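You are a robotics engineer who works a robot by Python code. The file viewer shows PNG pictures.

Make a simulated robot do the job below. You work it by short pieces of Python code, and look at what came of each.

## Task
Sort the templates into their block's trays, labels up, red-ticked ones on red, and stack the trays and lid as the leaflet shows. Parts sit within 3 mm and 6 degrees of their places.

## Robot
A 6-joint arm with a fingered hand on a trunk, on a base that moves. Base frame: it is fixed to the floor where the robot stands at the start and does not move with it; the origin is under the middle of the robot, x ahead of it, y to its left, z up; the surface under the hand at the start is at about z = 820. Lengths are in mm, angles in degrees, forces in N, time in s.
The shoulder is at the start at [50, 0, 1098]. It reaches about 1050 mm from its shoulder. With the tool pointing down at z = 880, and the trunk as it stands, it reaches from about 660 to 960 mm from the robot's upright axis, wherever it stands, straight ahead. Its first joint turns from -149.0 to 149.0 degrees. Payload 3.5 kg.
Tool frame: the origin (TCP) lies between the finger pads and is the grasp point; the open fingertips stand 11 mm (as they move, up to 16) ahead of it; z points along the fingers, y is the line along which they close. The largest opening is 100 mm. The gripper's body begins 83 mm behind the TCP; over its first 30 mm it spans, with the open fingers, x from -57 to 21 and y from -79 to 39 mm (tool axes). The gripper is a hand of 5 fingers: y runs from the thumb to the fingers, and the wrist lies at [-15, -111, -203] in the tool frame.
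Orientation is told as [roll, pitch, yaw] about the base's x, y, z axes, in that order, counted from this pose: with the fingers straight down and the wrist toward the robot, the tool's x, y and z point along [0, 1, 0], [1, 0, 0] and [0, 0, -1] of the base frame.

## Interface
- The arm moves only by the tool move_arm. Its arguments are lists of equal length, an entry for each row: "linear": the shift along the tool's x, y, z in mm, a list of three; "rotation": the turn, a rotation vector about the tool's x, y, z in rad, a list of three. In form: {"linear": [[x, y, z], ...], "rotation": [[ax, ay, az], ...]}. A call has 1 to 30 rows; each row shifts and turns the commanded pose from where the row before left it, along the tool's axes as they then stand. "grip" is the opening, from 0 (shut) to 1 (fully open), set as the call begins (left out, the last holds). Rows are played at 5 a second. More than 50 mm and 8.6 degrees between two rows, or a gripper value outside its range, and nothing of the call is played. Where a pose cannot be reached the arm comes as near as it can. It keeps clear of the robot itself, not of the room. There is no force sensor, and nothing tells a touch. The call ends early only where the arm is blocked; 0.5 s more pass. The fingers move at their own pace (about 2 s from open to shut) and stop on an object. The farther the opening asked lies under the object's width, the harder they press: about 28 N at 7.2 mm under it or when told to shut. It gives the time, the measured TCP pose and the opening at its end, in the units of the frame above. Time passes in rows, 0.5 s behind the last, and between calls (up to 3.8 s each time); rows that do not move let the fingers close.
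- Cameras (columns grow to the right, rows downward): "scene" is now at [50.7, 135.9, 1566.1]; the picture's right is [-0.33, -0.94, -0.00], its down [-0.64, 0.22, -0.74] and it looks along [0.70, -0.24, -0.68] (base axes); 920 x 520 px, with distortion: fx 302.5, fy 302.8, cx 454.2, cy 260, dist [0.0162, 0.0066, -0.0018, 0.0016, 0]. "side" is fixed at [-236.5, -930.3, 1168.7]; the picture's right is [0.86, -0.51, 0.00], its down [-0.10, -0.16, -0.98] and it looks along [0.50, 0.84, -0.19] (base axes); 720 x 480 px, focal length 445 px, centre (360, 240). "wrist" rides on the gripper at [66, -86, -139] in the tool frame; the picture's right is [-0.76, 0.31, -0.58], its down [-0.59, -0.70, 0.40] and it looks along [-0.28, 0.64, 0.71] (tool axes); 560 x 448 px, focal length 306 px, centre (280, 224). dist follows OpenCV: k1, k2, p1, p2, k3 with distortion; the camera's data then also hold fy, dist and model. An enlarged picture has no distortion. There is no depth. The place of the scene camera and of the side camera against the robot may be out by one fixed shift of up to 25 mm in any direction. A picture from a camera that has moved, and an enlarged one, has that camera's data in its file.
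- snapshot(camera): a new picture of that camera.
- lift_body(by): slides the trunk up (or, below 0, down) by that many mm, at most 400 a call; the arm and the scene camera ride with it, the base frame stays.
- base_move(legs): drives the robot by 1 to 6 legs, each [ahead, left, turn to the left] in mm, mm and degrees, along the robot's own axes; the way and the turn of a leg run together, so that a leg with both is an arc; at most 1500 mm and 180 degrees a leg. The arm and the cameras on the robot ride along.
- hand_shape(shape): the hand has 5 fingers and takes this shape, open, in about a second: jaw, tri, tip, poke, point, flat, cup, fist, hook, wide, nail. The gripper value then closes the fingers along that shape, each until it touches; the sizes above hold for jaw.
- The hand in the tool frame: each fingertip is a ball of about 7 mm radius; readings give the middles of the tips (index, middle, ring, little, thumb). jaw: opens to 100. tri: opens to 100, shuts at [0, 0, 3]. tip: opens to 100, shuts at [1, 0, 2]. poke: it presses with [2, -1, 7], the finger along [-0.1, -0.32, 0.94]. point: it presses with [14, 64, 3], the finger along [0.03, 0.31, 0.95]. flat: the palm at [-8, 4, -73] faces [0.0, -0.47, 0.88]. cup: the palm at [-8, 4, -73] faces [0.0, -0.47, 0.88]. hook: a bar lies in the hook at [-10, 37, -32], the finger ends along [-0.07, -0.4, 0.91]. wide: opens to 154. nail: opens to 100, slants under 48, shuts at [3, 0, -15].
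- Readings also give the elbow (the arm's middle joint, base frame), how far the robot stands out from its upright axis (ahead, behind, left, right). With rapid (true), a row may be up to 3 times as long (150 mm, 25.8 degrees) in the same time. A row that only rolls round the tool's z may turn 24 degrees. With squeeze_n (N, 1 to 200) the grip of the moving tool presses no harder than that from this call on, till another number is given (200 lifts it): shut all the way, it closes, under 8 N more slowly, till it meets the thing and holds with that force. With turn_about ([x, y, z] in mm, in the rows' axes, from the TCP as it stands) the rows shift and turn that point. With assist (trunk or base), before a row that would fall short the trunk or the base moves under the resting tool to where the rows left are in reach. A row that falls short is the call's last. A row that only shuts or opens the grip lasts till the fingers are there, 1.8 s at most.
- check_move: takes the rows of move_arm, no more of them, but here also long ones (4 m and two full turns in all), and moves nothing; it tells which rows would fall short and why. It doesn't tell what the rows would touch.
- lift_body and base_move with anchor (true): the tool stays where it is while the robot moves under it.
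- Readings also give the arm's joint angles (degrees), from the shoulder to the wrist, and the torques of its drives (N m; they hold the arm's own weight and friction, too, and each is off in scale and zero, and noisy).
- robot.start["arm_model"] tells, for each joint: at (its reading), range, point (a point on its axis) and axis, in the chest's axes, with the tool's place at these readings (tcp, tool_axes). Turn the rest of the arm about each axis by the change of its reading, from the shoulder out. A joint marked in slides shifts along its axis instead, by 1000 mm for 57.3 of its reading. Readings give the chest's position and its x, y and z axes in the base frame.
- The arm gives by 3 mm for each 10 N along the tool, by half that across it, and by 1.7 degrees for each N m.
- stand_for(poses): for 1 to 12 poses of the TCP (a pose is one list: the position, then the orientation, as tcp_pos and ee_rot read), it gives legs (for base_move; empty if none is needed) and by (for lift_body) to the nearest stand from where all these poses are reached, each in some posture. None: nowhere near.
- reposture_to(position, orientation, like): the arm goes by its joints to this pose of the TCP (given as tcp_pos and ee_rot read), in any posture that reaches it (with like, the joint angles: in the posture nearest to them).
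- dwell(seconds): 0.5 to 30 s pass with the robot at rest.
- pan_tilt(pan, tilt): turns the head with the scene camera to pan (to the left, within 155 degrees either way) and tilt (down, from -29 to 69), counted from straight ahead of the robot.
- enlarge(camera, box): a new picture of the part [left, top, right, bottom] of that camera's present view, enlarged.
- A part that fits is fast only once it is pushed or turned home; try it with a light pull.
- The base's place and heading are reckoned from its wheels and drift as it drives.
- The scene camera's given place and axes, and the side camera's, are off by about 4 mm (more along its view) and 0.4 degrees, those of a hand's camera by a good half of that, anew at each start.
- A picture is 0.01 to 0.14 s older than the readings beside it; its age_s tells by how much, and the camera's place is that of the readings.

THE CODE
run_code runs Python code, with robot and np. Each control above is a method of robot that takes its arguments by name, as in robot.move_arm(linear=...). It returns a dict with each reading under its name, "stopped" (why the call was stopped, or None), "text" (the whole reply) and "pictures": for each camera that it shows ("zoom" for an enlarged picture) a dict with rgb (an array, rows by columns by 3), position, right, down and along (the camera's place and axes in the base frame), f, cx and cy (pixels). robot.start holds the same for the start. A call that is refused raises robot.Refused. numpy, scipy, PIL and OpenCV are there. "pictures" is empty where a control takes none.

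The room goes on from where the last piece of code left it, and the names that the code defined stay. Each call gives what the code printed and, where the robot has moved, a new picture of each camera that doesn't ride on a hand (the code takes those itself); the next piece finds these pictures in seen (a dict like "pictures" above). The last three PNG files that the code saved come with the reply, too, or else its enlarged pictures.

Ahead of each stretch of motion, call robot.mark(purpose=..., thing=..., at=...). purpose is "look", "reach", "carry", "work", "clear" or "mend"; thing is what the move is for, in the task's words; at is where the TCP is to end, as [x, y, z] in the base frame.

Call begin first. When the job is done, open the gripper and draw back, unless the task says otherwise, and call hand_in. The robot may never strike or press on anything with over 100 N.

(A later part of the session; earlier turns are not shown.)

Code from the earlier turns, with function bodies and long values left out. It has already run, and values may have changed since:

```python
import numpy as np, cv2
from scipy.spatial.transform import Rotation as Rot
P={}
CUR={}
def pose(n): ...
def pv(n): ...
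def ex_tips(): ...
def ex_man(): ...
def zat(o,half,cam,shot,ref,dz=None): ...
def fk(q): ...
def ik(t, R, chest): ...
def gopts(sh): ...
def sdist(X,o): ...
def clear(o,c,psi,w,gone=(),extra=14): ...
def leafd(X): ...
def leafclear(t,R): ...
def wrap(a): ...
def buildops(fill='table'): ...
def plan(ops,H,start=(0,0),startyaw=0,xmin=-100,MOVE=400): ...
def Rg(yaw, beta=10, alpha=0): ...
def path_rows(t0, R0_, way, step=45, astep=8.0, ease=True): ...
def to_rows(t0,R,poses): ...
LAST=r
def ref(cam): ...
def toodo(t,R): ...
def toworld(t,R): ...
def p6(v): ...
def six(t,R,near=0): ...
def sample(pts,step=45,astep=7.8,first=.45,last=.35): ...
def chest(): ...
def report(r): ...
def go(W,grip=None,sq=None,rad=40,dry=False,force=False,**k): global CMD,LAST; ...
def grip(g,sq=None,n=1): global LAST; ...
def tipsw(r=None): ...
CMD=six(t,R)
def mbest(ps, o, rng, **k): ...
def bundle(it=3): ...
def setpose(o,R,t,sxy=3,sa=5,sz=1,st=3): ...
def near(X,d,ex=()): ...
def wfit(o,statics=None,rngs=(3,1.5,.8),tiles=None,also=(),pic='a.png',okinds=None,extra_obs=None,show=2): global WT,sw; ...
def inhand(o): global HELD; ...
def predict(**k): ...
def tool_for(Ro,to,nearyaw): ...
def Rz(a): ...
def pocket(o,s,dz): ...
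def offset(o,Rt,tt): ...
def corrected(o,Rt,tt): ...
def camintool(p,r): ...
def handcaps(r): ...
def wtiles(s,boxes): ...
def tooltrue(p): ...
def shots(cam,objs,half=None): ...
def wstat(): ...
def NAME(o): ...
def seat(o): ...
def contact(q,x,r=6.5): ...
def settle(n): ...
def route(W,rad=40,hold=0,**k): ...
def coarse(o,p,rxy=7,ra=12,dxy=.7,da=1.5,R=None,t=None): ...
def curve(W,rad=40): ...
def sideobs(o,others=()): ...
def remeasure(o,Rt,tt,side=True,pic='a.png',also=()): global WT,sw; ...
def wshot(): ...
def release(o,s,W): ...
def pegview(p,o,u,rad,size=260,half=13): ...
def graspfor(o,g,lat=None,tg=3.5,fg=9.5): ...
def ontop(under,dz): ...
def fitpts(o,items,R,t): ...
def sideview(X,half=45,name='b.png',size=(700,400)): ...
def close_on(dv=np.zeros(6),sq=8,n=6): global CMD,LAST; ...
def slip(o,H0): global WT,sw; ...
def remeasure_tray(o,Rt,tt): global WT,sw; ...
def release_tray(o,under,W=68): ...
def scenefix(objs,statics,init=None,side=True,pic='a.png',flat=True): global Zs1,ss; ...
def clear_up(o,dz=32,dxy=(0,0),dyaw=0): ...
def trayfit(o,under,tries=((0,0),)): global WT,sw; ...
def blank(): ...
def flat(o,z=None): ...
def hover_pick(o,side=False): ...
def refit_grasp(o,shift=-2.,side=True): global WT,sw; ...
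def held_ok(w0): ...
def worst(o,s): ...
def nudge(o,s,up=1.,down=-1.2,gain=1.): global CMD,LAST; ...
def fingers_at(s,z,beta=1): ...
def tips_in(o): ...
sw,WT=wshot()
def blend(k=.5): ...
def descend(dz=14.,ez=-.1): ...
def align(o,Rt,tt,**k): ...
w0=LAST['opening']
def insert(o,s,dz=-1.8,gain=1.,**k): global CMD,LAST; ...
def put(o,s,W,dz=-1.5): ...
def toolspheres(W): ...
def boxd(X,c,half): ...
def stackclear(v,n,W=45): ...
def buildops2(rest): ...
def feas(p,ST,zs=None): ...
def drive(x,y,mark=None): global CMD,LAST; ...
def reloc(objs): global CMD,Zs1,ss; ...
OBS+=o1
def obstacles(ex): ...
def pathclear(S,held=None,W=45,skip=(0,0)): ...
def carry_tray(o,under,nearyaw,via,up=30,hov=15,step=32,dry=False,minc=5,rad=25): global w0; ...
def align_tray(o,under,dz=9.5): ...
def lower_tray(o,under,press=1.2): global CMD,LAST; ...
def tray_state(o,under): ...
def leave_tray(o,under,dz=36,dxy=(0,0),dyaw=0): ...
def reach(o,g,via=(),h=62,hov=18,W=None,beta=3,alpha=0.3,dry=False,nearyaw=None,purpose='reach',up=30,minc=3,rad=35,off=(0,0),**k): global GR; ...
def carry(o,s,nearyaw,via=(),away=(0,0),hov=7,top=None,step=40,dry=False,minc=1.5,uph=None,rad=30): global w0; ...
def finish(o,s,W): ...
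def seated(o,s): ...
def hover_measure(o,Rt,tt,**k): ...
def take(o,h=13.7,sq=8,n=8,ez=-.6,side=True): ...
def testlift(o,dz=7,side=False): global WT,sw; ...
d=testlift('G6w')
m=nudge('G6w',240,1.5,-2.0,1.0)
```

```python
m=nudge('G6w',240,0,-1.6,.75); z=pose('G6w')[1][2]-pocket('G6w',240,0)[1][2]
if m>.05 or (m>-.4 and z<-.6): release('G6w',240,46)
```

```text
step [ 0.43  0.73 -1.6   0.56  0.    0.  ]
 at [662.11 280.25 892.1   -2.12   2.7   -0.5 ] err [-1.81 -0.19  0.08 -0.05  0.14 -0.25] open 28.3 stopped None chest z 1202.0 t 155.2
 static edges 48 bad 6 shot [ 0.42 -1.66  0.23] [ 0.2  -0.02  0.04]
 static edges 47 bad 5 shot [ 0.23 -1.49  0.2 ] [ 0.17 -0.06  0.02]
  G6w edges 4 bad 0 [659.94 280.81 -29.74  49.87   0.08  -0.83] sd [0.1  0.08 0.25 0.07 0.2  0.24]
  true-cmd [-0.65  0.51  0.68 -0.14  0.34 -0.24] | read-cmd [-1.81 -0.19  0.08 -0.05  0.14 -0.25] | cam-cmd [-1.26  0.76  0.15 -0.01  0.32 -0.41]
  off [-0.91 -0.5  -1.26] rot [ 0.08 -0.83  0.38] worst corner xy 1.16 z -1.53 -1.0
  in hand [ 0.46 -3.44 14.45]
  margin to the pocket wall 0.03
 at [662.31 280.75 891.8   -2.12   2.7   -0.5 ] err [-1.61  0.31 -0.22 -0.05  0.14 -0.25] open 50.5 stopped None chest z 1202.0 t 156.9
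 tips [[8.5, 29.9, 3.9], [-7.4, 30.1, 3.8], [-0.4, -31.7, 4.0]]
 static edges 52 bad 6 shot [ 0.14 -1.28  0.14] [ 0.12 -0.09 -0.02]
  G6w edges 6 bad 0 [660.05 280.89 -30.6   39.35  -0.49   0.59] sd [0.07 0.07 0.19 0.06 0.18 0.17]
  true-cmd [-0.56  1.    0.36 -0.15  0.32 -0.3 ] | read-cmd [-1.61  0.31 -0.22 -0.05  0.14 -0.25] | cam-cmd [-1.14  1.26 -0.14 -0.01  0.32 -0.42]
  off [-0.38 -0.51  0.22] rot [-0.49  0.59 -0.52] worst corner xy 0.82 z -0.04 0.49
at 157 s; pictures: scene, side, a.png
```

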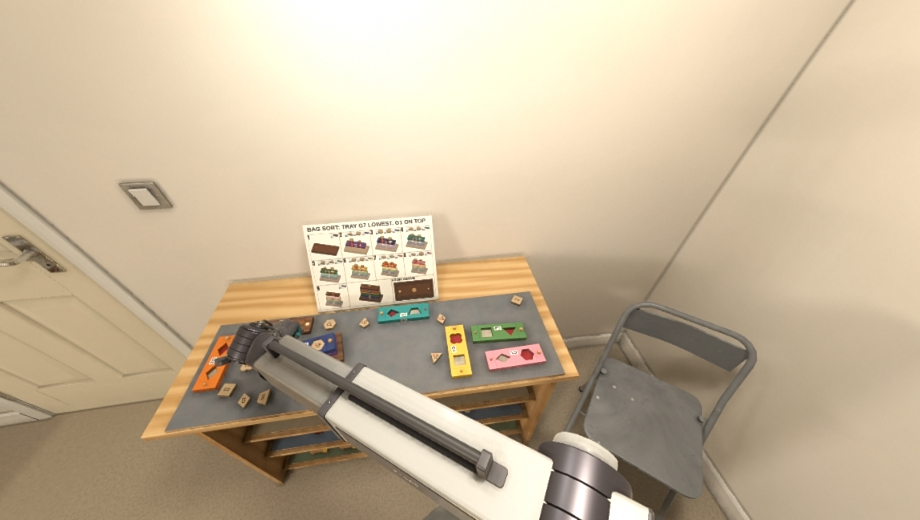

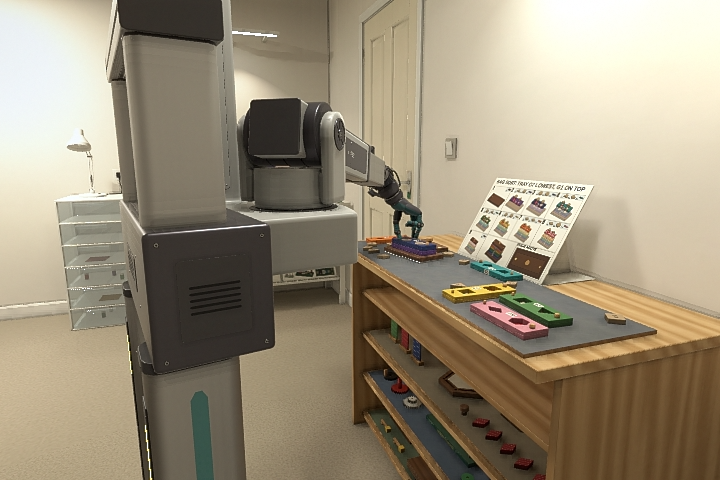

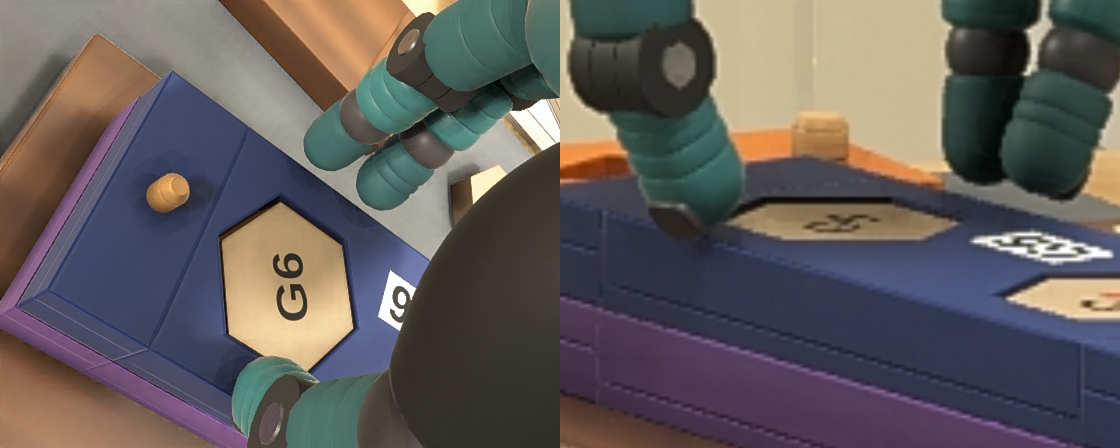

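```python
blank(); seated('G6w',240); print(pv('G6'),pv('G7'),pv('base'),chest())
for b,a in ((3,0),(7,0),(10,0),(10,1),(10,2),(13,1)):
    print(b,a,[ik(*p6([660,245,z,180,b,a]),chest())[0][[0,4,5]] for z in (893,908,920,932)])
```

```text
[660.44 244.55  89.92  35.06   0.     0.  ] [660.18 244.54  90.14  19.     0.     0.  ] [659.26 245.33  90.02   0.     0.     0.  ] [  19.89 -158.2  1202.  ]
3 0 [array([ 817.  , -113.07, -147.76]), array([ 815.19, -114.04, -147.34]), array([ 813.94, -114.82, -146.99]), array([ 812.87, -115.6 , -146.64])]
7 0 [array([ 810.04, -111.68, -149.94]), array([ 808.21, -112.64, -149.47]), array([ 806.95, -113.41, -149.09]), array([ 805.86, -114.19, -148.71])]
10 0 [array([ 805.04, -110.69, -151.62]), array([ 803.19, -111.65, -151.12]), array([ 801.91, -112.41, -150.72]), array([ 800.8 , -113.18, -150.3 ])]
10 1 [array([ 801.7 , -109.92, -151.8 ]), array([ 799.88, -110.88, -151.31]), array([ 798.62, -111.65, -150.91]), array([ 797.54, -112.42, -150.51])]
10 2 [array([ 798.35, -109.14, -151.97]), array([ 796.55, -110.11, -151.49]), array([ 795.31, -110.89, -151.1 ]), array([ 794.26, -111.67, -150.71])]
13 1 [array([ 796.92, -108.99, -153.56]), array([ 795.05, -109.94, -153.03]), array([ 793.77, -110.7 , -152.61]), array([ 792.66, -111.46, -152.17])]
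at 157 s; pictures: a.png
```

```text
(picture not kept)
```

```python
ERR=np.array([-.3,.4,-.8,-.1,.15,-.1])
reach('G5',90,h=70,hov=24,beta=10,alpha=1,tg=6,fg=5,up=20,off=(-25,5),via=[np.array([670,130,P['z0']+92,-6,5,0])]); ob=hover_pick('G5',side=True)
sideview(np.array([740,-60,860.]),110);
```

```text
grasp [723.85 -60.44] -12.168539983275878 opening 69.5
11 rows r 555..653 j6 -59..-51 j7 36..54 leaflet 29
  least clearance 12.9 to G5 at row 10 [25, 26, 28, 49, 65, 51, 50, 44, 21, 12]
11 rows r 555..653 j6 -59..-51 j7 36..54 leaflet 29
 at [723.97 -63.97 864.3  -12.02   9.9    1.  ] err [-0.18 -3.12 -0.86  0.04  0.05 -0.1 ] open 69.0 stopped None chest z 1201.6 t 159.5
 static edges 9 bad 0 shot [-0.74 -0.82 -0.21] [ 0.1  -0.02  0.03]
  G5 edges 14 bad 3 [ 723.86  -60.32 -102.17    0.      0.      0.  ] sd [0.07 0.08 0.05 0.   0.   0.  ]
  true-cmd [ 0.12 -1.77 -0.82 -0.06  0.13  0.  ] | read-cmd [-0.18 -3.12 -0.86  0.04  0.05 -0.1 ] | cam-cmd [ 0.11 -2.14 -0.5  -0.04  0.08 -0.02]
at 160 s; pictures: scene, side, a.png, b.png
```

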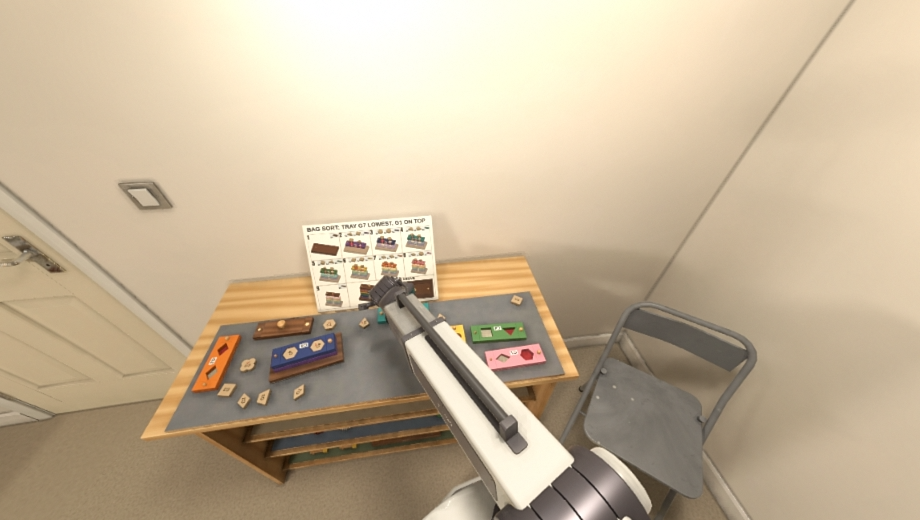

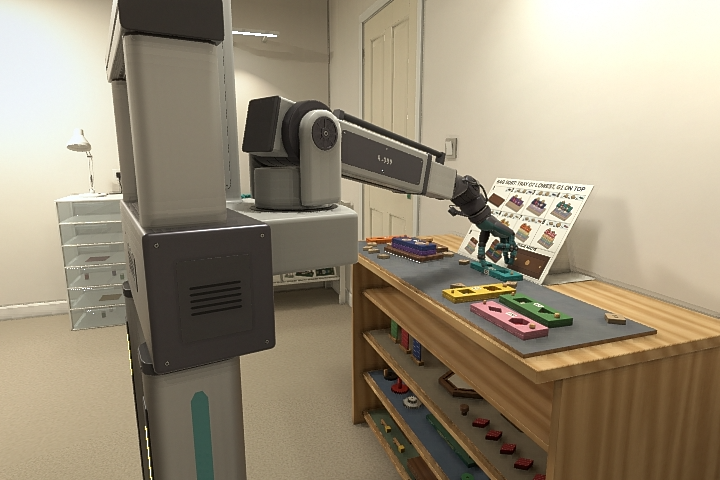

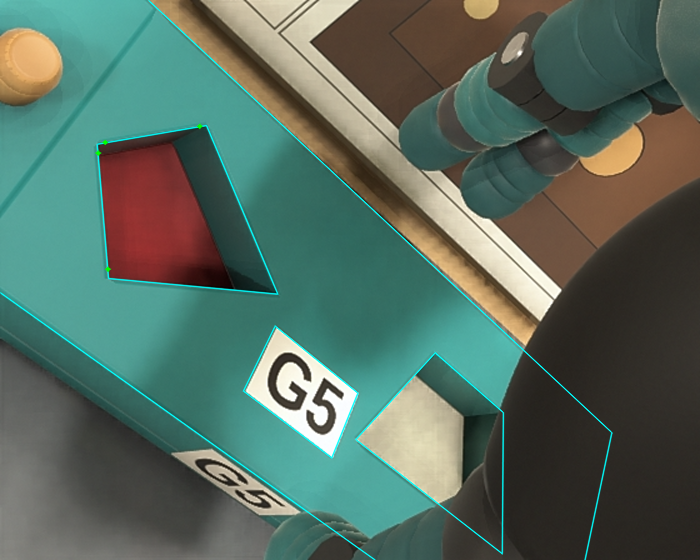

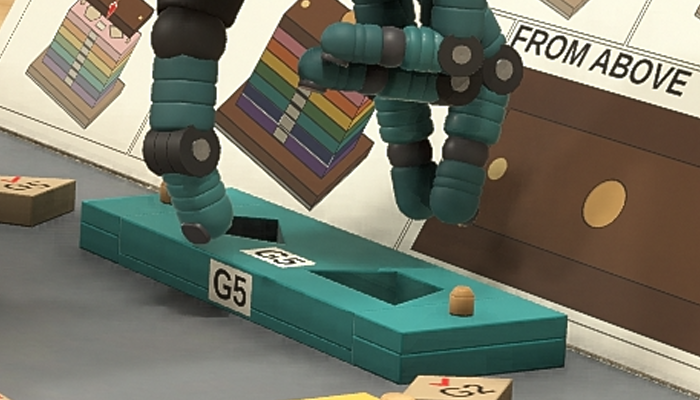

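```python
ob,oo=take('G5',13.2,200,7)
ERR=np.array([-.3,.4,-1.5,-.1,.15,-.1])
def carry_tray(o,under,nearyaw,via,up=30,hov=15,step=32,dry=False,minc=4,rad=25,away=(0,0),skip=2):
    global w0
    Rt,tt=ontop(under,hov); v=tool_for(Rt,tt,nearyaw)-ERR; w0=LAST['opening']
    Wp=[CMD+[*away,up,0,0,0]]+[np.array([*x[:2],P['z0']+13.3+x[2],x[3],v[4],v[5]]) for x in via]+[v+[0,0,9,0,0,0],v]
    S=go(Wp,rad=rad,step=step,astep=7,dry=True); c=pathclear(S,o,58,(skip,0))
    if dry: return S
    assert c>minc
    robot.mark(purpose='carry',thing=NAME(o),at=toodo(v[:3]-[0,0,hov],np.eye(3))[0].round(1).tolist())
    go(Wp,rad=rad,step=step,astep=7,hold=1); held_ok(w0); return hover_measure(o,Rt,tt)
S=carry_tray('G5','G6',180,[(645,-30,42,30),(610,60,72,125)],up=28,away=(-14,3),dry=True,skip=0)
```

```text
step [  0.09   0.74 -23.    -0.04   0.02  -0.1 ]
3 rows r 586..591 j6 -50..-49 j7 37..38 leaflet 18
 at [723.87 -64.67 843.1  -12.02  10.     1.  ] err [-0.38 -4.57  0.94  0.08  0.13  0.  ] open 69.0 stopped None chest z 1201.6 t 160.5
 static edges 21 bad 1 shot [-1.81 -1.19 -0.62] [ 0.07 -0.06 -0.06]
  true-cmd [ 0.04 -1.99  0.25 -0.01  0.16 -0.06] | read-cmd [-0.38 -4.57  0.94  0.08  0.13  0.  ] | cam-cmd [ 0.15 -3.37  0.43  0.11  0.13 -0.08]
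  to grasp [ 0.28 -1.74] height 14.05
 at [727.17 -62.56 840.1  -12.22   9.9    0.8 ] err [ 2.92 -2.46 -0.95 -0.12  0.03 -0.2 ] open 51.2 stopped None chest z 1201.5 t 162.6
 tips [[9.3, 35.2, 4.3], [-8.3, 33.6, 4.6], [0.9, -32.3, 3.1]]
 static edges 7 bad 0 shot [-0.74 -0.01 -1.11] [ 0.06  0.01 -0.01]
 static edges 7 bad 0 shot [-0.85 -0.2  -0.96] [ 0.1  -0.    0.04]
  G5 edges 5 bad 2 [ 723.78  -59.29 -104.58    0.84   -0.73   -2.37] sd [0.11 0.09 0.11 0.06 0.07 0.15]
  true-cmd [ 1.85 -1.11  0.21 -0.19  0.07 -0.15] | read-cmd [ 2.92 -2.46 -0.95 -0.12  0.03 -0.2 ] | cam-cmd [ 2.28 -1.89  1.21 -0.18 -0.   -0.27]
  in hand [ 3.44 -2.5  11.68]
  tips in part [[-8.5, 37.7, 4.1], [8.9, 36.9, 6.9], [2.2, -29.2, 10.6]]
31 rows r 503..793 j6 -110..-42 j7 -153..38 leaflet 29
  least clearance 7.8 to G6peg at row 30 [24, 30, 30, 30, 36, 43, 48, 55, 64, 67, 67, 66, 68, 63, 56, 52, 52, 54, 57, 54, 39, 24, 14, 16, 23, 17, 16, 17, 16, 15, 7]
at 163 s; pictures: scene, side, a.png
```

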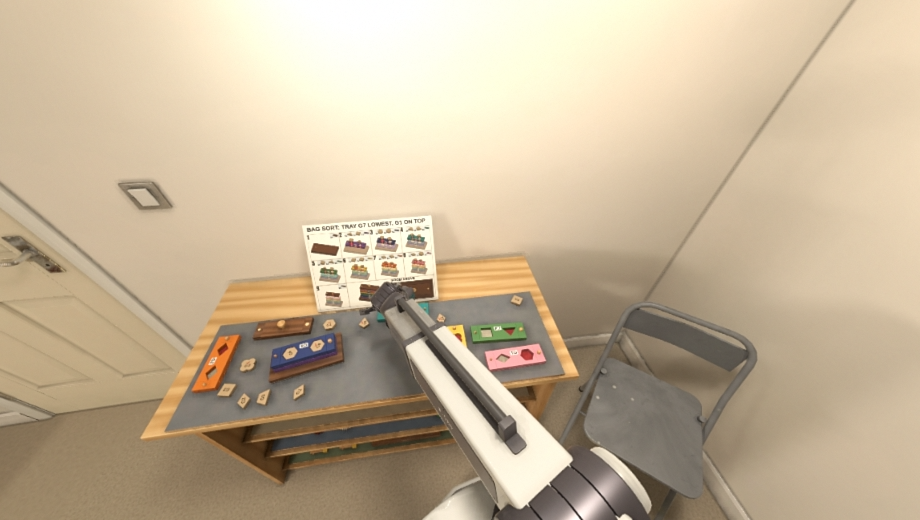

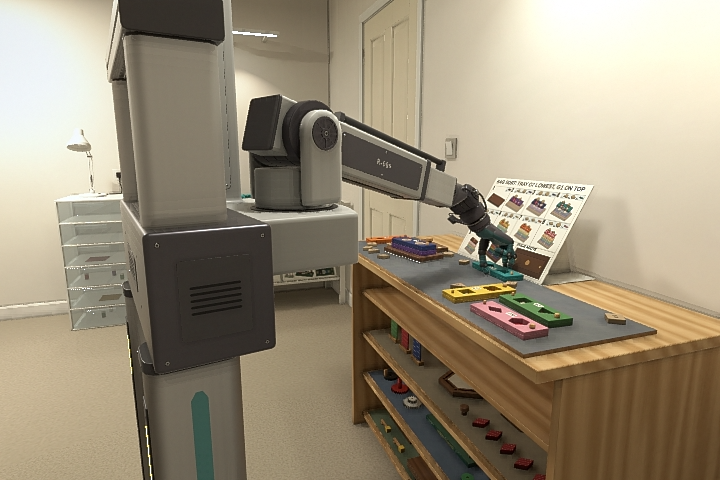

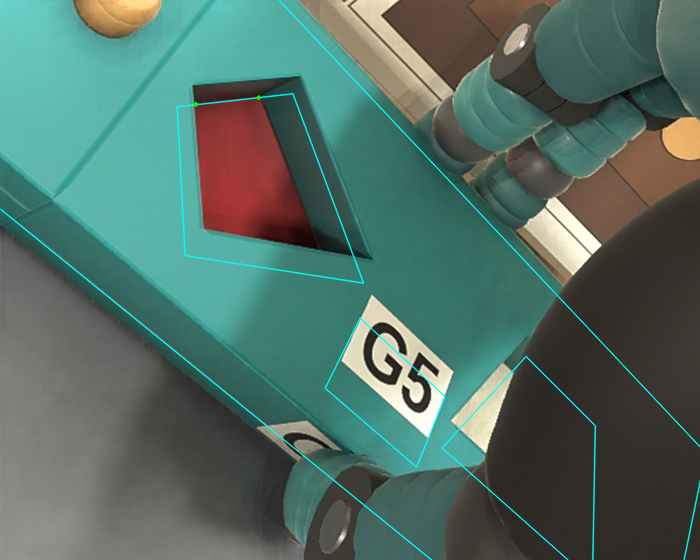

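```python
R,t=coarse('G5',WT[2],7,3,.7,1,Rz(-102.2),np.array([726,-60.8,P['z0']])); setpose('G5',R,t,3,3,.5,2); f=sideobs('G5')
ob,oo=wfit('G5',tiles=WT,rngs=(2,1.2,.8),extra_obs=f); inhand('G5'); print(tips_in('G5'))
sideview(np.array([730,-60,850.]),100);
```

```text
coarse 2.91 -2.0 [2.1 0.  0. ]
 static edges 7 bad 0 shot [-0.99 -0.2  -0.96] [ 0.11 -0.04  0.02]
  G5 edges 14 bad 1 [ 728.17  -60.52 -104.53   -0.01    0.05    0.03] sd [0.09 0.08 0.07 0.04 0.05 0.09]
  in hand [ 3.31  2.12 12.46]
[[ -8.58  32.87   6.55]
 [  8.85  31.98   9.33]
 [  2.07 -34.23  10.11]]
at 163 s; pictures: a.png, b.png
```

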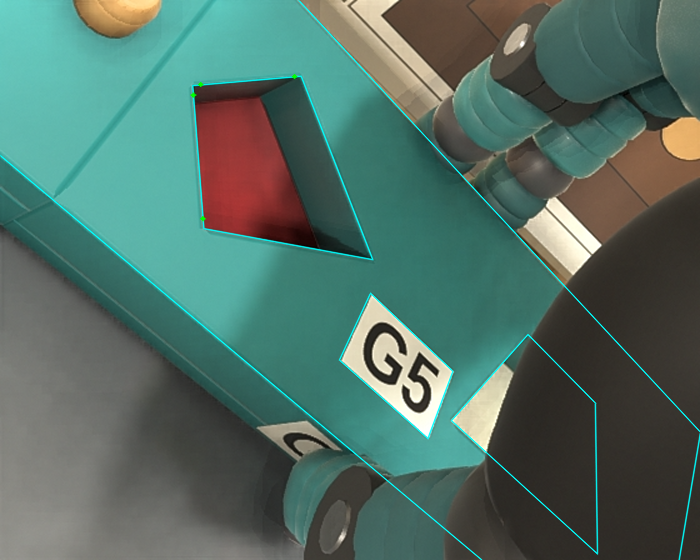

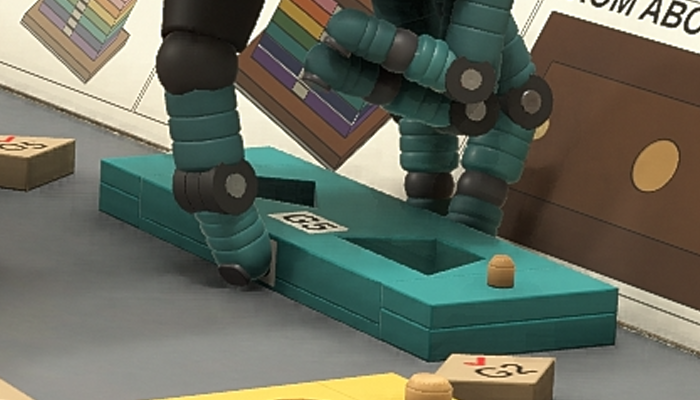

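```python
H0=HELD
robot.mark(purpose='carry',thing='tray G5',at=[660,245,892])
go([CMD+[0,0,5,0,0,0],CMD+[-3,.5,10,0,0,0]],hold=2,step=6,rad=3)
def slip(o,H0):
    global sw,WT
    predict(); sw,WT=wshot(); wfit(None,statics=near(CMD,260,[o]),tiles=WT,pic=None,rngs=(3,1.5))
    t,R=tooltrue(WT[0]); R,t=coarse(o,WT[2],4,3,.7,1,R@HELD[1],t+R@HELD[2]); setpose(o,R,t,2,3,2,3); f=sideobs(o)
    ob,oo=wfit(o,tiles=WT,rngs=(3,1.5,.8),extra_obs=f); inhand(o)
    print('  slip',HELD[2]-H0[2],np.degrees(Rot.from_matrix(HELD[1]@H0[1].T).as_rotvec()),'tips',tips_in(o).round(1).tolist(),LAST['opening'])
slip('G5',H0)
S=carry_tray('G5','G6',180,[(645,-30,42,30),(610,60,72,125)],up=20,away=(-14,3),dry=True,skip=0); print(S[-1])
```

```text
3 rows r 585..590 j6 -49..-49 j7 38..38 leaflet 18
 at [722.07 -62.17 851.3  -12.12  10.     0.8 ] err [ 0.82 -2.57  0.25 -0.02  0.13 -0.2 ] open 48.6 stopped None chest z 1202.3 t 163.7
 static edges 9 bad 0 shot [-0.62 -0.66 -0.69] [ 0.01  0.04 -0.03]
  coarse 3.15 3.0 [-2.6 -0.5  0. ]
 static edges 9 bad 0 shot [-0.94 -0.72 -0.62] [ 0.02 -0.04 -0.02]
  G5 edges 14 bad 1 [ 721.64  -61.05 -101.69    9.99   -0.87    0.23] sd [0.09 0.08 0.07 0.04 0.04 0.09]
  in hand [ 1.88  0.16 12.88]
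  slip [-1.44 -1.96  0.41] [-0.4  -0.94 -2.63] tips [[-7.9, 33.3, 6.9], [9.3, 33.1, 10.1], [0.6, -34.8, 10.6]] 48.6
30 rows r 497..801 j6 -111..-40 j7 -150..37 leaflet 38
  least clearance 7.8 to G6peg at row 29 [24, 30, 29, 30, 40, 44, 51, 59, 68, 68, 68, 68, 63, 56, 50, 50, 52, 54, 55, 41, 27, 13, 14, 21, 16, 16, 17, 16, 15, 7]
[660.72 243.97 909.   179.55   8.95   0.84]
at 164 s; pictures: scene, side, a.png
```

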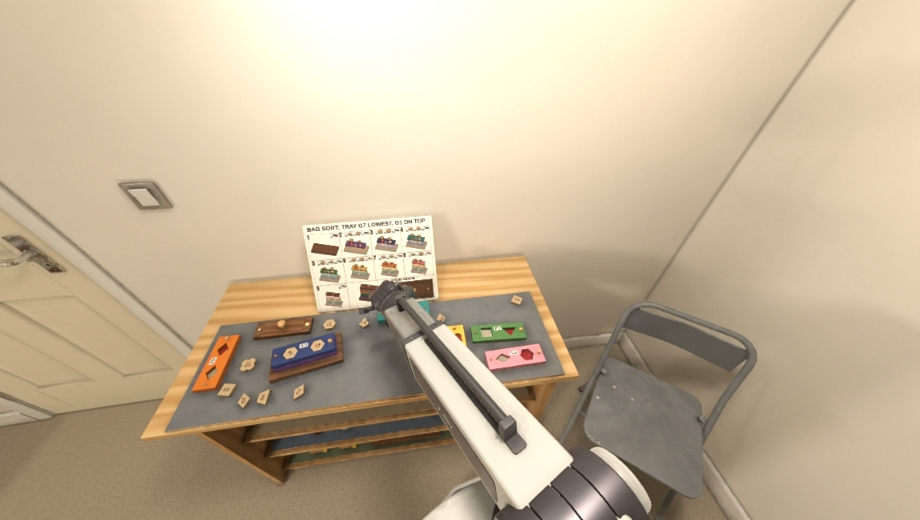

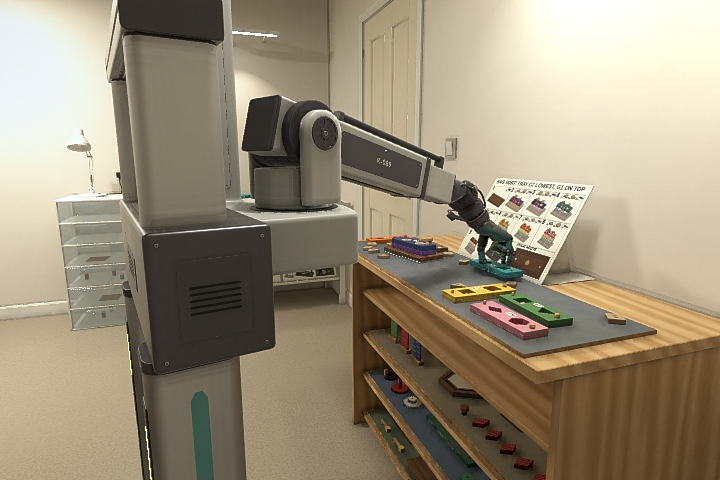

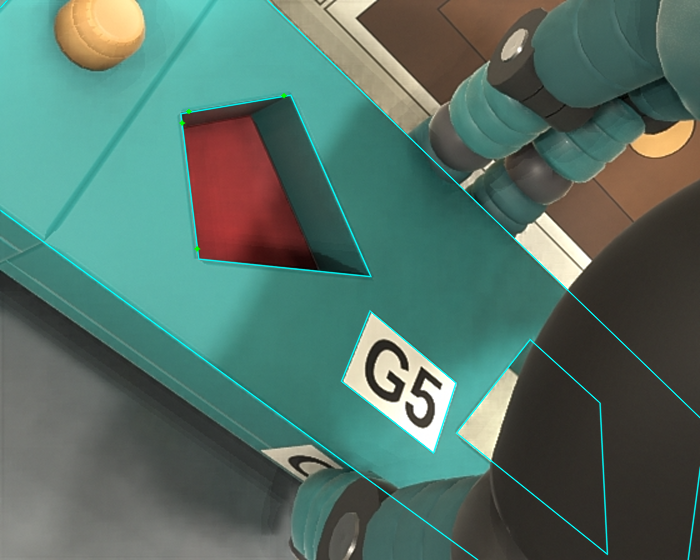

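```python
H0=HELD
ob,oo=carry_tray('G5','G6',180,[(645,-30,42,30),(610,60,73,125)],up=20,away=(-14,3),skip=0); print('slip',HELD[2]-H0[2])
```

```text
30 rows r 497..801 j6 -111..-40 j7 -150..37 leaflet 38
  least clearance 7.8 to G6peg at row 29 [24, 30, 29, 30, 40, 44, 51, 59, 68, 68, 68, 68, 63, 56, 51, 50, 53, 55, 55, 41, 28, 14, 14, 21, 17, 16, 17, 16, 15, 7]
30 rows r 497..801 j6 -111..-40 j7 -150..37 leaflet 38
 at [660.47 241.85 908.   179.28   8.8    1.  ] err [-0.26 -2.12 -1.   -0.27 -0.15  0.16] open 48.5 stopped None chest z 1200.7 t 170.2
 at [660.57 241.95 908.1  179.18   8.8    1.  ] err [-0.16 -2.02 -0.9  -0.37 -0.15  0.16] open 48.5 stopped None chest z 1200.7 t 170.4
 static edges 36 bad 2 shot [ 1.34 -0.63 -0.49] [0.25 0.24 0.03]
 static edges 36 bad 5 shot [ 0.1  -0.04 -0.09] [0.17 0.01 0.05]
  G5 edges 14 bad 2 [661.88 241.88  88.72  66.7   -0.02  -0.22] sd [0.08 0.07 0.07 0.04 0.04 0.1 ]
  true-cmd [ 0.9  -1.79 -0.83 -0.47 -0.07  0.21] | read-cmd [-0.16 -2.02 -0.9  -0.37 -0.15  0.16] | cam-cmd [ 1.08 -2.13 -0.89 -0.4  -0.14 -0.02]
  off [ 1.44 -2.68  0.57] rot [-0.02 -0.22 -1.2 ] worst corner xy 4.61 z 0.44 0.7
  in hand [ 2.33 -0.03 12.91]
slip [ 0.45 -0.18  0.03]
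at 170 s; pictures: scene, side, a.png, b.png
```

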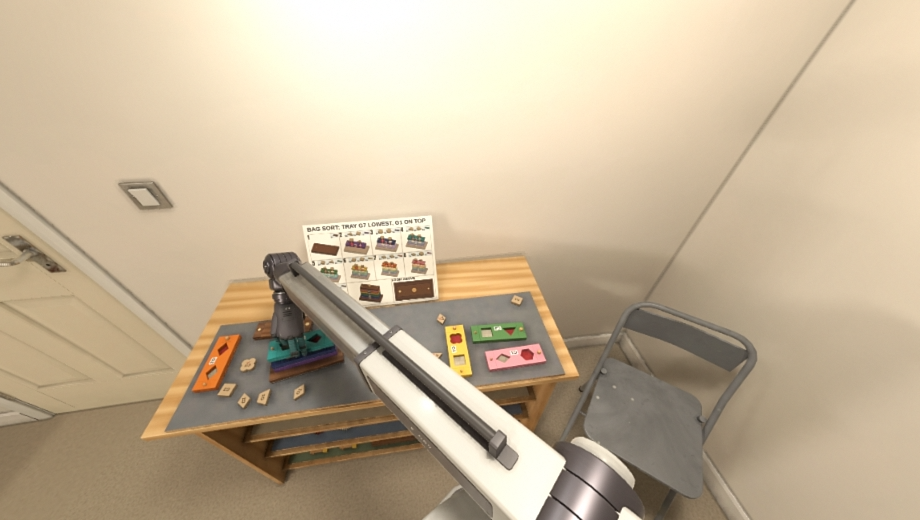

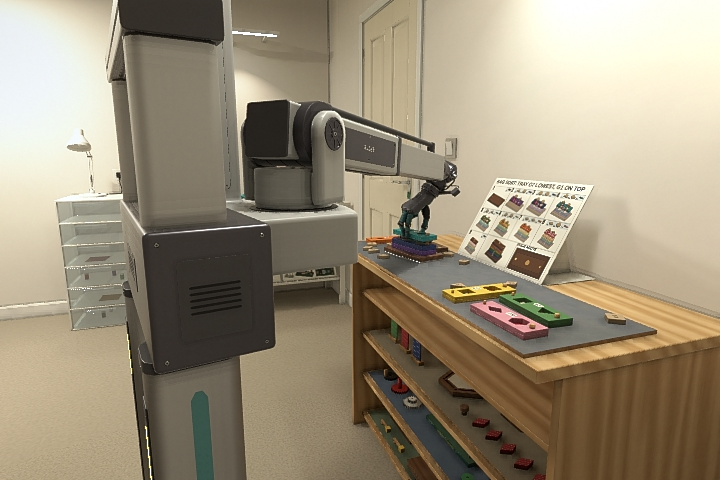

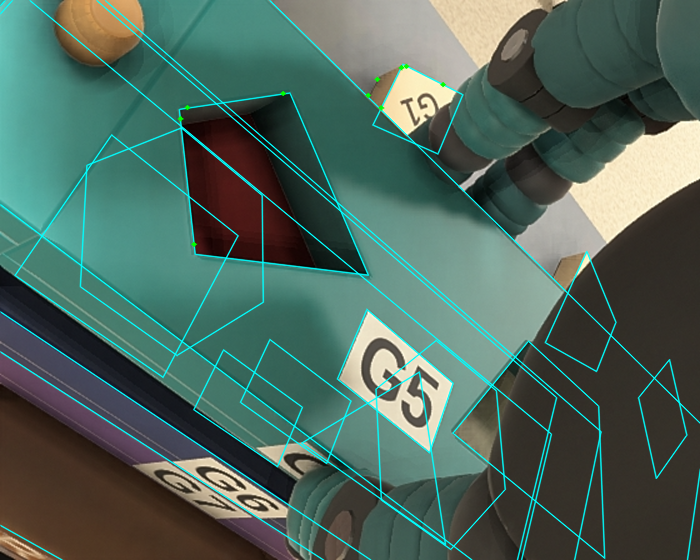

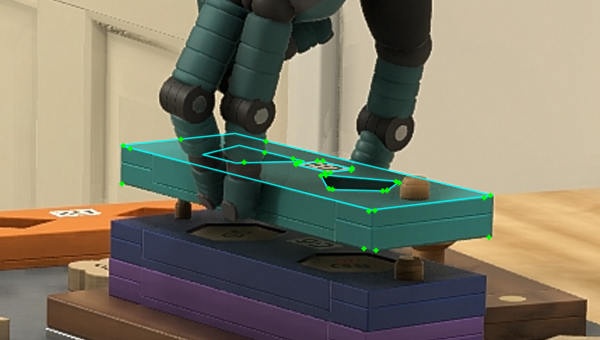

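```python
AXIS=np.array([659.45,245.2])
def target(under,dz):
    R,t=ontop(under,dz); t=t.copy(); t[:2]+=np.clip(AXIS-t[:2],-.35,.35); a=pv(under)[2]; return Rz(a+np.clip(90.02-a,-.15,.15)),t
def align_tray(o,under,dz=9.8):
    Rt,tt=target(under,dz); v=corrected(o,Rt,tt)+blend(.7); print('step',v-CMD); go([v],hold=2); return remeasure_tray(o,Rt,tt)
def lower_tray(o,under,press=1.2):
    global LAST,CMD
    Rt,tt=target(under,0); v=corrected(o,Rt,tt)+blend(.8); print('step',v-CMD)
    ps=[v+[0,0,z,0,0,0] for z in (8.5,5,1.5,-press)]
    lin,rot=to_rows(*p6(CMD),[p6(x) for x in ps]); LAST=robot.move_arm(linear=lin,rotation=rot); CMD=ps[-1]; report(LAST)
    return remeasure_tray(o,Rt,tt)
def set_tray(o,under):
    align_tray(o,under); d=tray_state(o,under); assert np.abs(d[:,:2]).max()<2.2
    lower_tray(o,under); return tray_state(o,under)
d=set_tray('G5','G6')
```

```text
step [-1.36  2.36 -5.77  1.3   0.02 -0.22]
1 rows r 803..803 j6 -112..-112 j7 -151..-151 leaflet 135
 at [659.26 245.75 902.4  180.68   8.7    1.1 ] err [-0.1  -0.58 -0.82 -0.18 -0.27  0.48] open 48.5 stopped None chest z 1200.7 t 171.2
 static edges 31 bad 2 shot [ 0.89 -1.43 -0.73] [0.26 0.17 0.01]
 static edges 31 bad 4 shot [-0.54 -0.78 -0.29] [ 0.18 -0.1   0.05]
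  G5 edges 14 bad 0 [660.18 244.2   89.07  60.78  -0.14  -0.16] sd [0.08 0.07 0.06 0.04 0.04 0.09]
  true-cmd [ 0.43 -1.27 -0.8  -0.28 -0.14  0.51] | read-cmd [-0.1  -0.58 -0.82 -0.18 -0.27  0.48] | cam-cmd [ 0.66 -1.03 -1.16 -0.14 -0.32  0.4 ]
  off [ 0.1  -0.7  -0.15] rot [-0.14 -0.17 -0.95] worst corner xy 1.91 z -0.44 0.14
  in hand [ 2.89 -0.12 13.  ]
  at pegs [[-1.33, -0.34, 9.83], [0.83, -0.36, 9.47]]
step [ 0.09  0.33 -9.65  0.94  0.14 -0.16]
 at [660.46 244.95 892.3  181.78   8.8    0.6 ] err [ 1.01 -1.71 -0.08 -0.02 -0.31  0.14] open 48.4 stopped None chest z 1200.7 t 172.5
 static edges 30 bad 4 shot [ 0.74 -1.61 -0.37] [ 0.23  0.12 -0.05]
 static edges 29 bad 2 shot [-0.6  -1.06  0.14] [ 0.17 -0.12 -0.01]
  G5 edges 14 bad 0 [660.77 244.    90.02  51.15  -0.07   0.2 ] sd [0.08 0.07 0.06 0.04 0.04 0.09]
  true-cmd [ 1.06 -1.8   0.22 -0.22 -0.14  0.19] | read-cmd [ 1.01 -1.71 -0.08 -0.02 -0.31  0.14] | cam-cmd [ 1.75 -0.85  0.57 -0.11 -0.24  0.19]
  off [ 0.68 -0.9   0.03] rot [-0.07  0.2  -0.  ] worst corner xy 1.14 z -0.18 0.23
  in hand [ 2.9  -0.09 12.79]
  at pegs [[0.46, -0.55, 0.12], [0.2, -0.55, -0.06]]
at 173 s; pictures: scene, side, b.png
```

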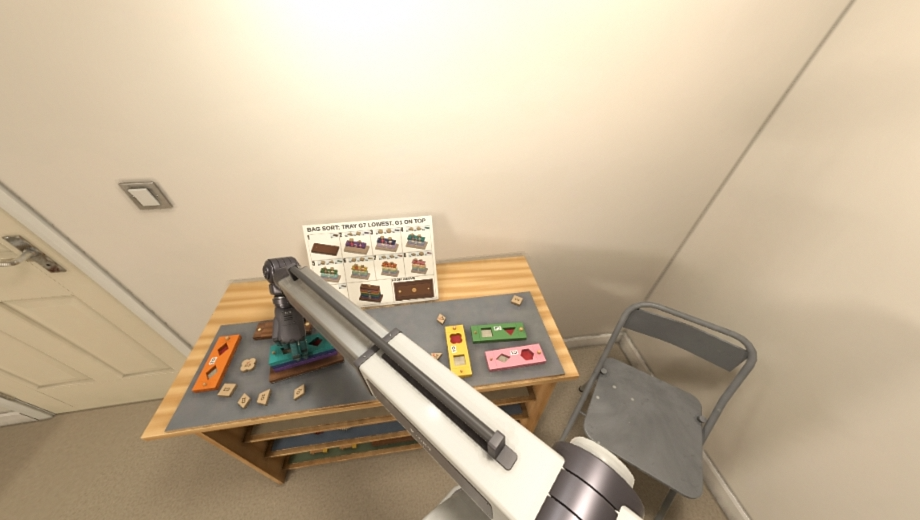

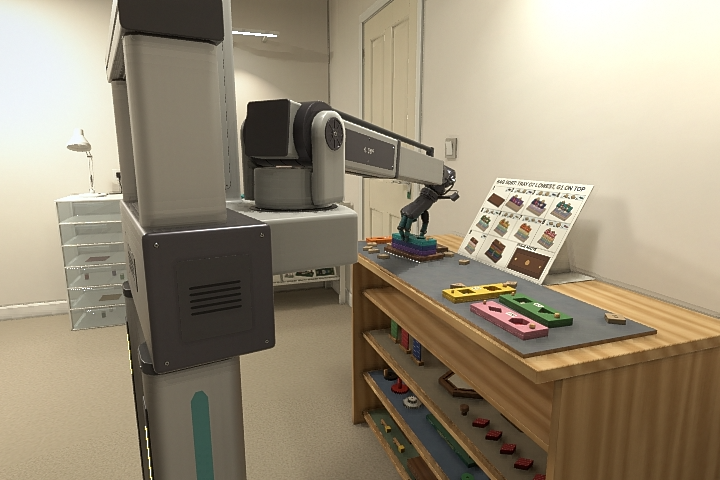

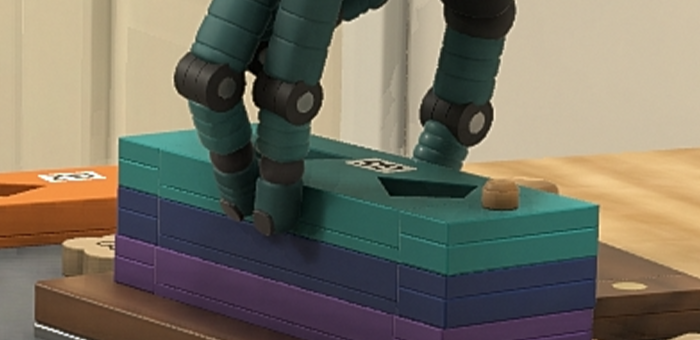

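```python
go([CMD+[-1.,1.3,.3,0,0,0]],hold=1); remeasure_tray('G5',*target('G6',0))
ob=leave_tray('G5','G6',34,dxy=(-6,-4))
```

```text
1 rows r 806..806 j6 -111..-111 j7 -152..-152 leaflet 130
 at [659.66 244.75 893.3  181.78   8.8    0.7 ] err [ 1.21 -3.21  0.62 -0.02 -0.31  0.24] open 48.2 stopped None chest z 1200.7 t 173.1
 static edges 30 bad 3 shot [ 1.04 -0.56 -0.16] [ 0.22  0.06 -0.07]
 static edges 29 bad 4 shot [-0.38  0.23  0.29] [ 0.12 -0.21 -0.04]
  G5 edges 13 bad 0 [659.95 244.76  90.38  51.26  -0.11   0.28] sd [0.07 0.07 0.07 0.04 0.04 0.09]
  true-cmd [ 1.03 -2.01 -0.01 -0.26 -0.1   0.11] | read-cmd [ 1.21 -3.21  0.62 -0.02 -0.31  0.24] | cam-cmd [ 0.5  -2.03 -0.32 -0.15 -0.22  0.13]
  off [-0.14 -0.14  0.14] rot [-0.11  0.29  0.36] worst corner xy 0.74 z -0.17 0.44
  in hand [ 3.23 -0.3  12.7 ]
 at [659.56 244.85 893.6  181.78   8.8    0.6 ] err [ 1.11 -3.11  0.92 -0.02 -0.31  0.14] open 79.7 stopped None chest z 1200.7 t 174.9
 tips [[8.4, 47.8, 2.3], [-8.5, 49.1, 4.1], [0.2, -49.7, 2.9]]
2 rows r 795..805 j6 -113..-112 j7 -152..-151 leaflet 136
 at [650.67 240.04 927.   181.78   8.8    0.6 ] err [-1.78 -3.92  0.32 -0.02 -0.31  0.14] open 79.6 stopped None chest z 1200.7 t 175.9
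 static edges 27 bad 6 shot [-0.76 -0.5   0.35] [ 0.17 -0.11  0.01]
  G5 edges 15 bad 2 [659.68 244.87  90.59  51.03  -0.03  -0.1 ] sd [0.07 0.07 0.05 0.04 0.04 0.1 ]
  at pegs [[0.11, 0.33, -0.06], [-1.62, 0.32, -0.13]]
Traceback (most recent call last):
  File "code109", line 2, in <module>
    ob=leave_tray('G5','G6',34,dxy=(-6,-4))
  File "code94", line 8, in leave_tray
    assert np.abs(d[:,2]).max()<.8 and np.abs(d[:,:2]).max()<1.6 and len(f(.5))>=5,'tray not seated'
           ^^^^^^^^^^^^^^^^^^^^^^^^^^^^^^^^^^^^^^^^^^^^^^^^^^^^^^^^^^^^^^^^^^^^^^^
AssertionError: tray not seated
at 176 s; pictures: scene, side, b.png
```

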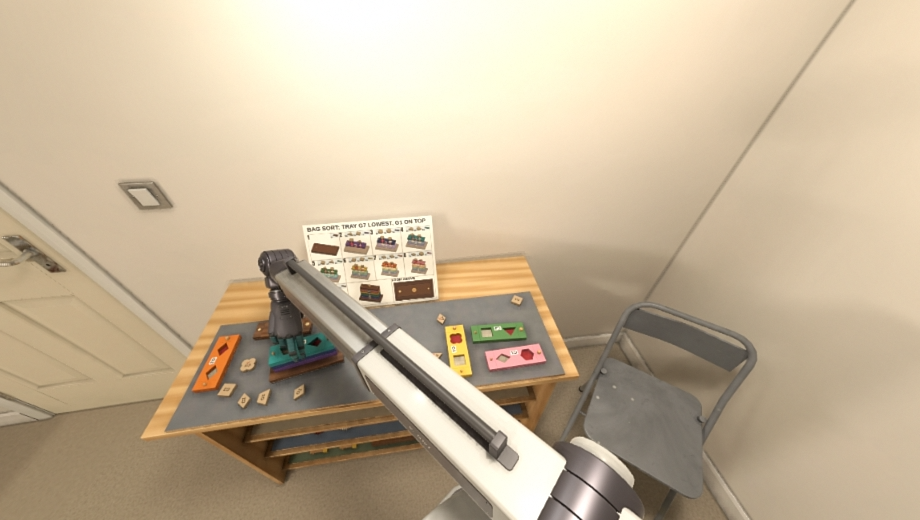

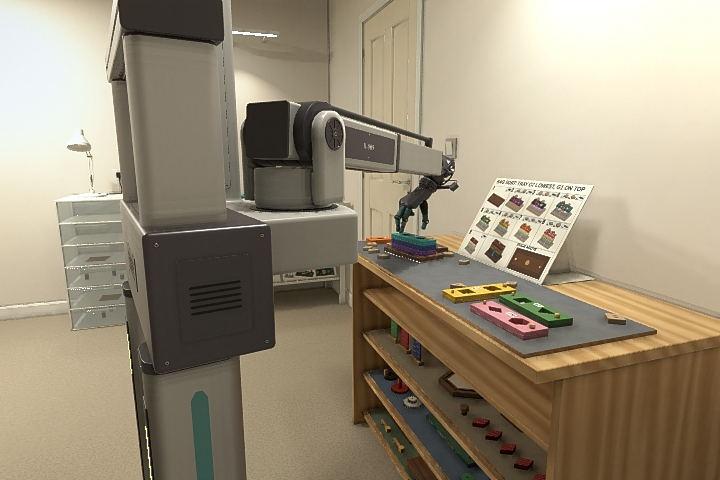

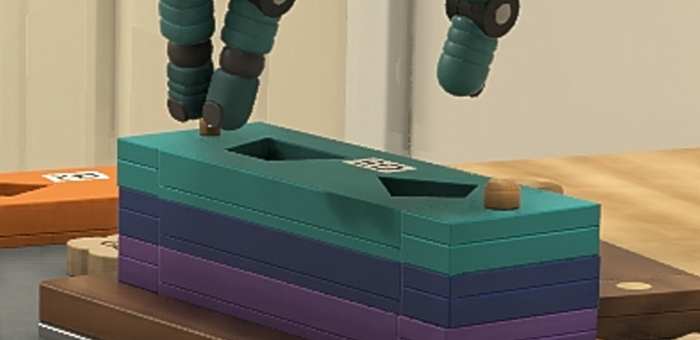

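```python
flat('G5',51.1)
robot.mark(purpose='reach',thing=NAME('G5w'),at=[572,359,842])
drive(-20,60)
o1,v=reloc(['G4','G3','G1','G2r','G4r','G4w','G5r','G1r','G1w']); OBS+=o1; blank()
```

```text
None [-21.5, 57.6, 0.1] [-20.2, 58.6, 1201.8] [608.7, 456.7, 927.4] [-8.8, 0.6, -178.2]
edges 94 median 0.21 out 0.0
drift [-0.1   1.35  0.09]
 static edges 35 bad 1 shot [-0.81  1.14 -0.63] [ 0.11  0.07 -0.01]
tool [610.11 459.3  926.97 181.81   8.88   0.69] shift [-42.34 215.34   0.3    0.01  -0.23   0.22]
at 178 s; pictures: scene, side, a.png
```

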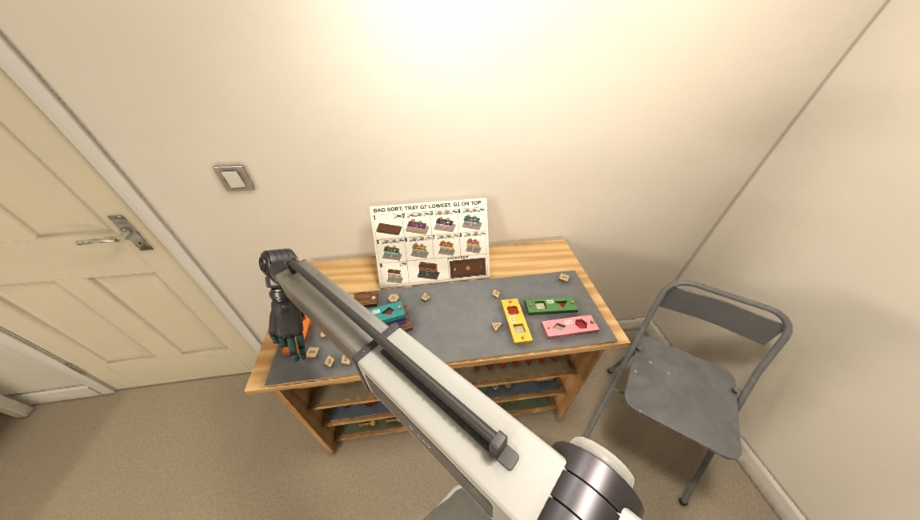

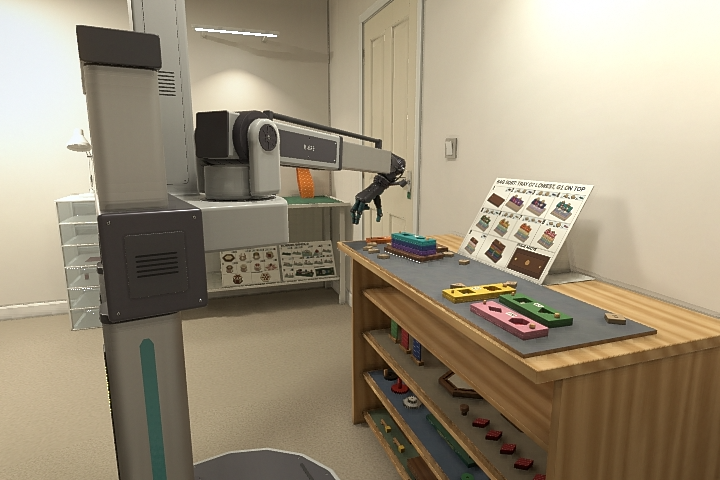

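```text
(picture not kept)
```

```python
CMD[:2]=v[:2]+[.4,1.5]; CMD[3]=v[3]+.1; E0=np.array([0,0.]); ERR=np.array([0,0,-.8,-.1,.1,0])
c,yaw,W=graspfor('G5w',270,lat=-5,tg=2.8,fg=7); print(c,yaw,W)
for z in (842,850): pathclear(np.array([[*c,z,yaw,3,.3]]),None,W)
sv=CUR.pop('G5w'); pathclear(np.array([[*c,842,yaw,3,.3]]),None,W); CUR['G5w']=sv
reach('G5w',270,h=70,hov=20,up=0,lat=-5,tg=2.8,fg=7,via=[np.array([585,400,925,-40,3,0.])]); ob=hover_pick('G5w')
```

```text
[566.87 356.88] -101.07615927411359 34.200000000002845
  least clearance -0.7 to G2w at row 0 [0]
  least clearance 3.4 to G2w at row 0 [3]
  least clearance -0.7 to G2w at row 0 [0]
grasp [566.87 356.88] -101.07615927411359 opening 34.2
39 rows r 561..790 j6 -112..-45 j7 -149..135 leaflet 257
  least clearance 12.7 to G2w at row 38 [74, 76, 76, 76, 76, 76, 76, 77, 77, 76, 76, 75, 75, 75, 75, 75, 74, 74, 74, 74, 74, 74, 74, 71, 66, 61, 57, 54, 52, 51, 49, 46, 44, 43, 43, 45, 49, 27, 12]
39 rows r 561..790 j6 -112..-45 j7 -149..135 leaflet 257
 at [577.97 392.99 922.4  -44.01   3.1   -0.1 ] err [-3.92  0.36  0.58 -0.09 -0.17 -0.19] open 34.5 stopped None chest z 1201.8 t 184.2
 at [ 564.03  356.26  859.9  -101.01    2.5     0.1 ] err [-2.84 -0.62 -1.26 -0.03 -0.4  -0.2 ] open 34.5 stopped None chest z 1201.8 t 186.3
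 static edges 34 bad 3 shot [-1.11  0.7  -0.81] [ 0.01 -0.08 -0.09]
  G5w edges 6 bad 0 [572.32 358.64 -11.3    0.     0.     0.  ] sd [0.06 0.05 0.14 0.   0.   0.  ]
  true-cmd [-2.25  1.15 -1.64 -0.1  -0.38 -0.26] | read-cmd [-2.84 -0.62 -1.26 -0.03 -0.4  -0.2 ] | cam-cmd [-3.16  0.53 -1.49  0.03 -0.36 -0.17]
at 186 s; pictures: scene, side, a.png
```

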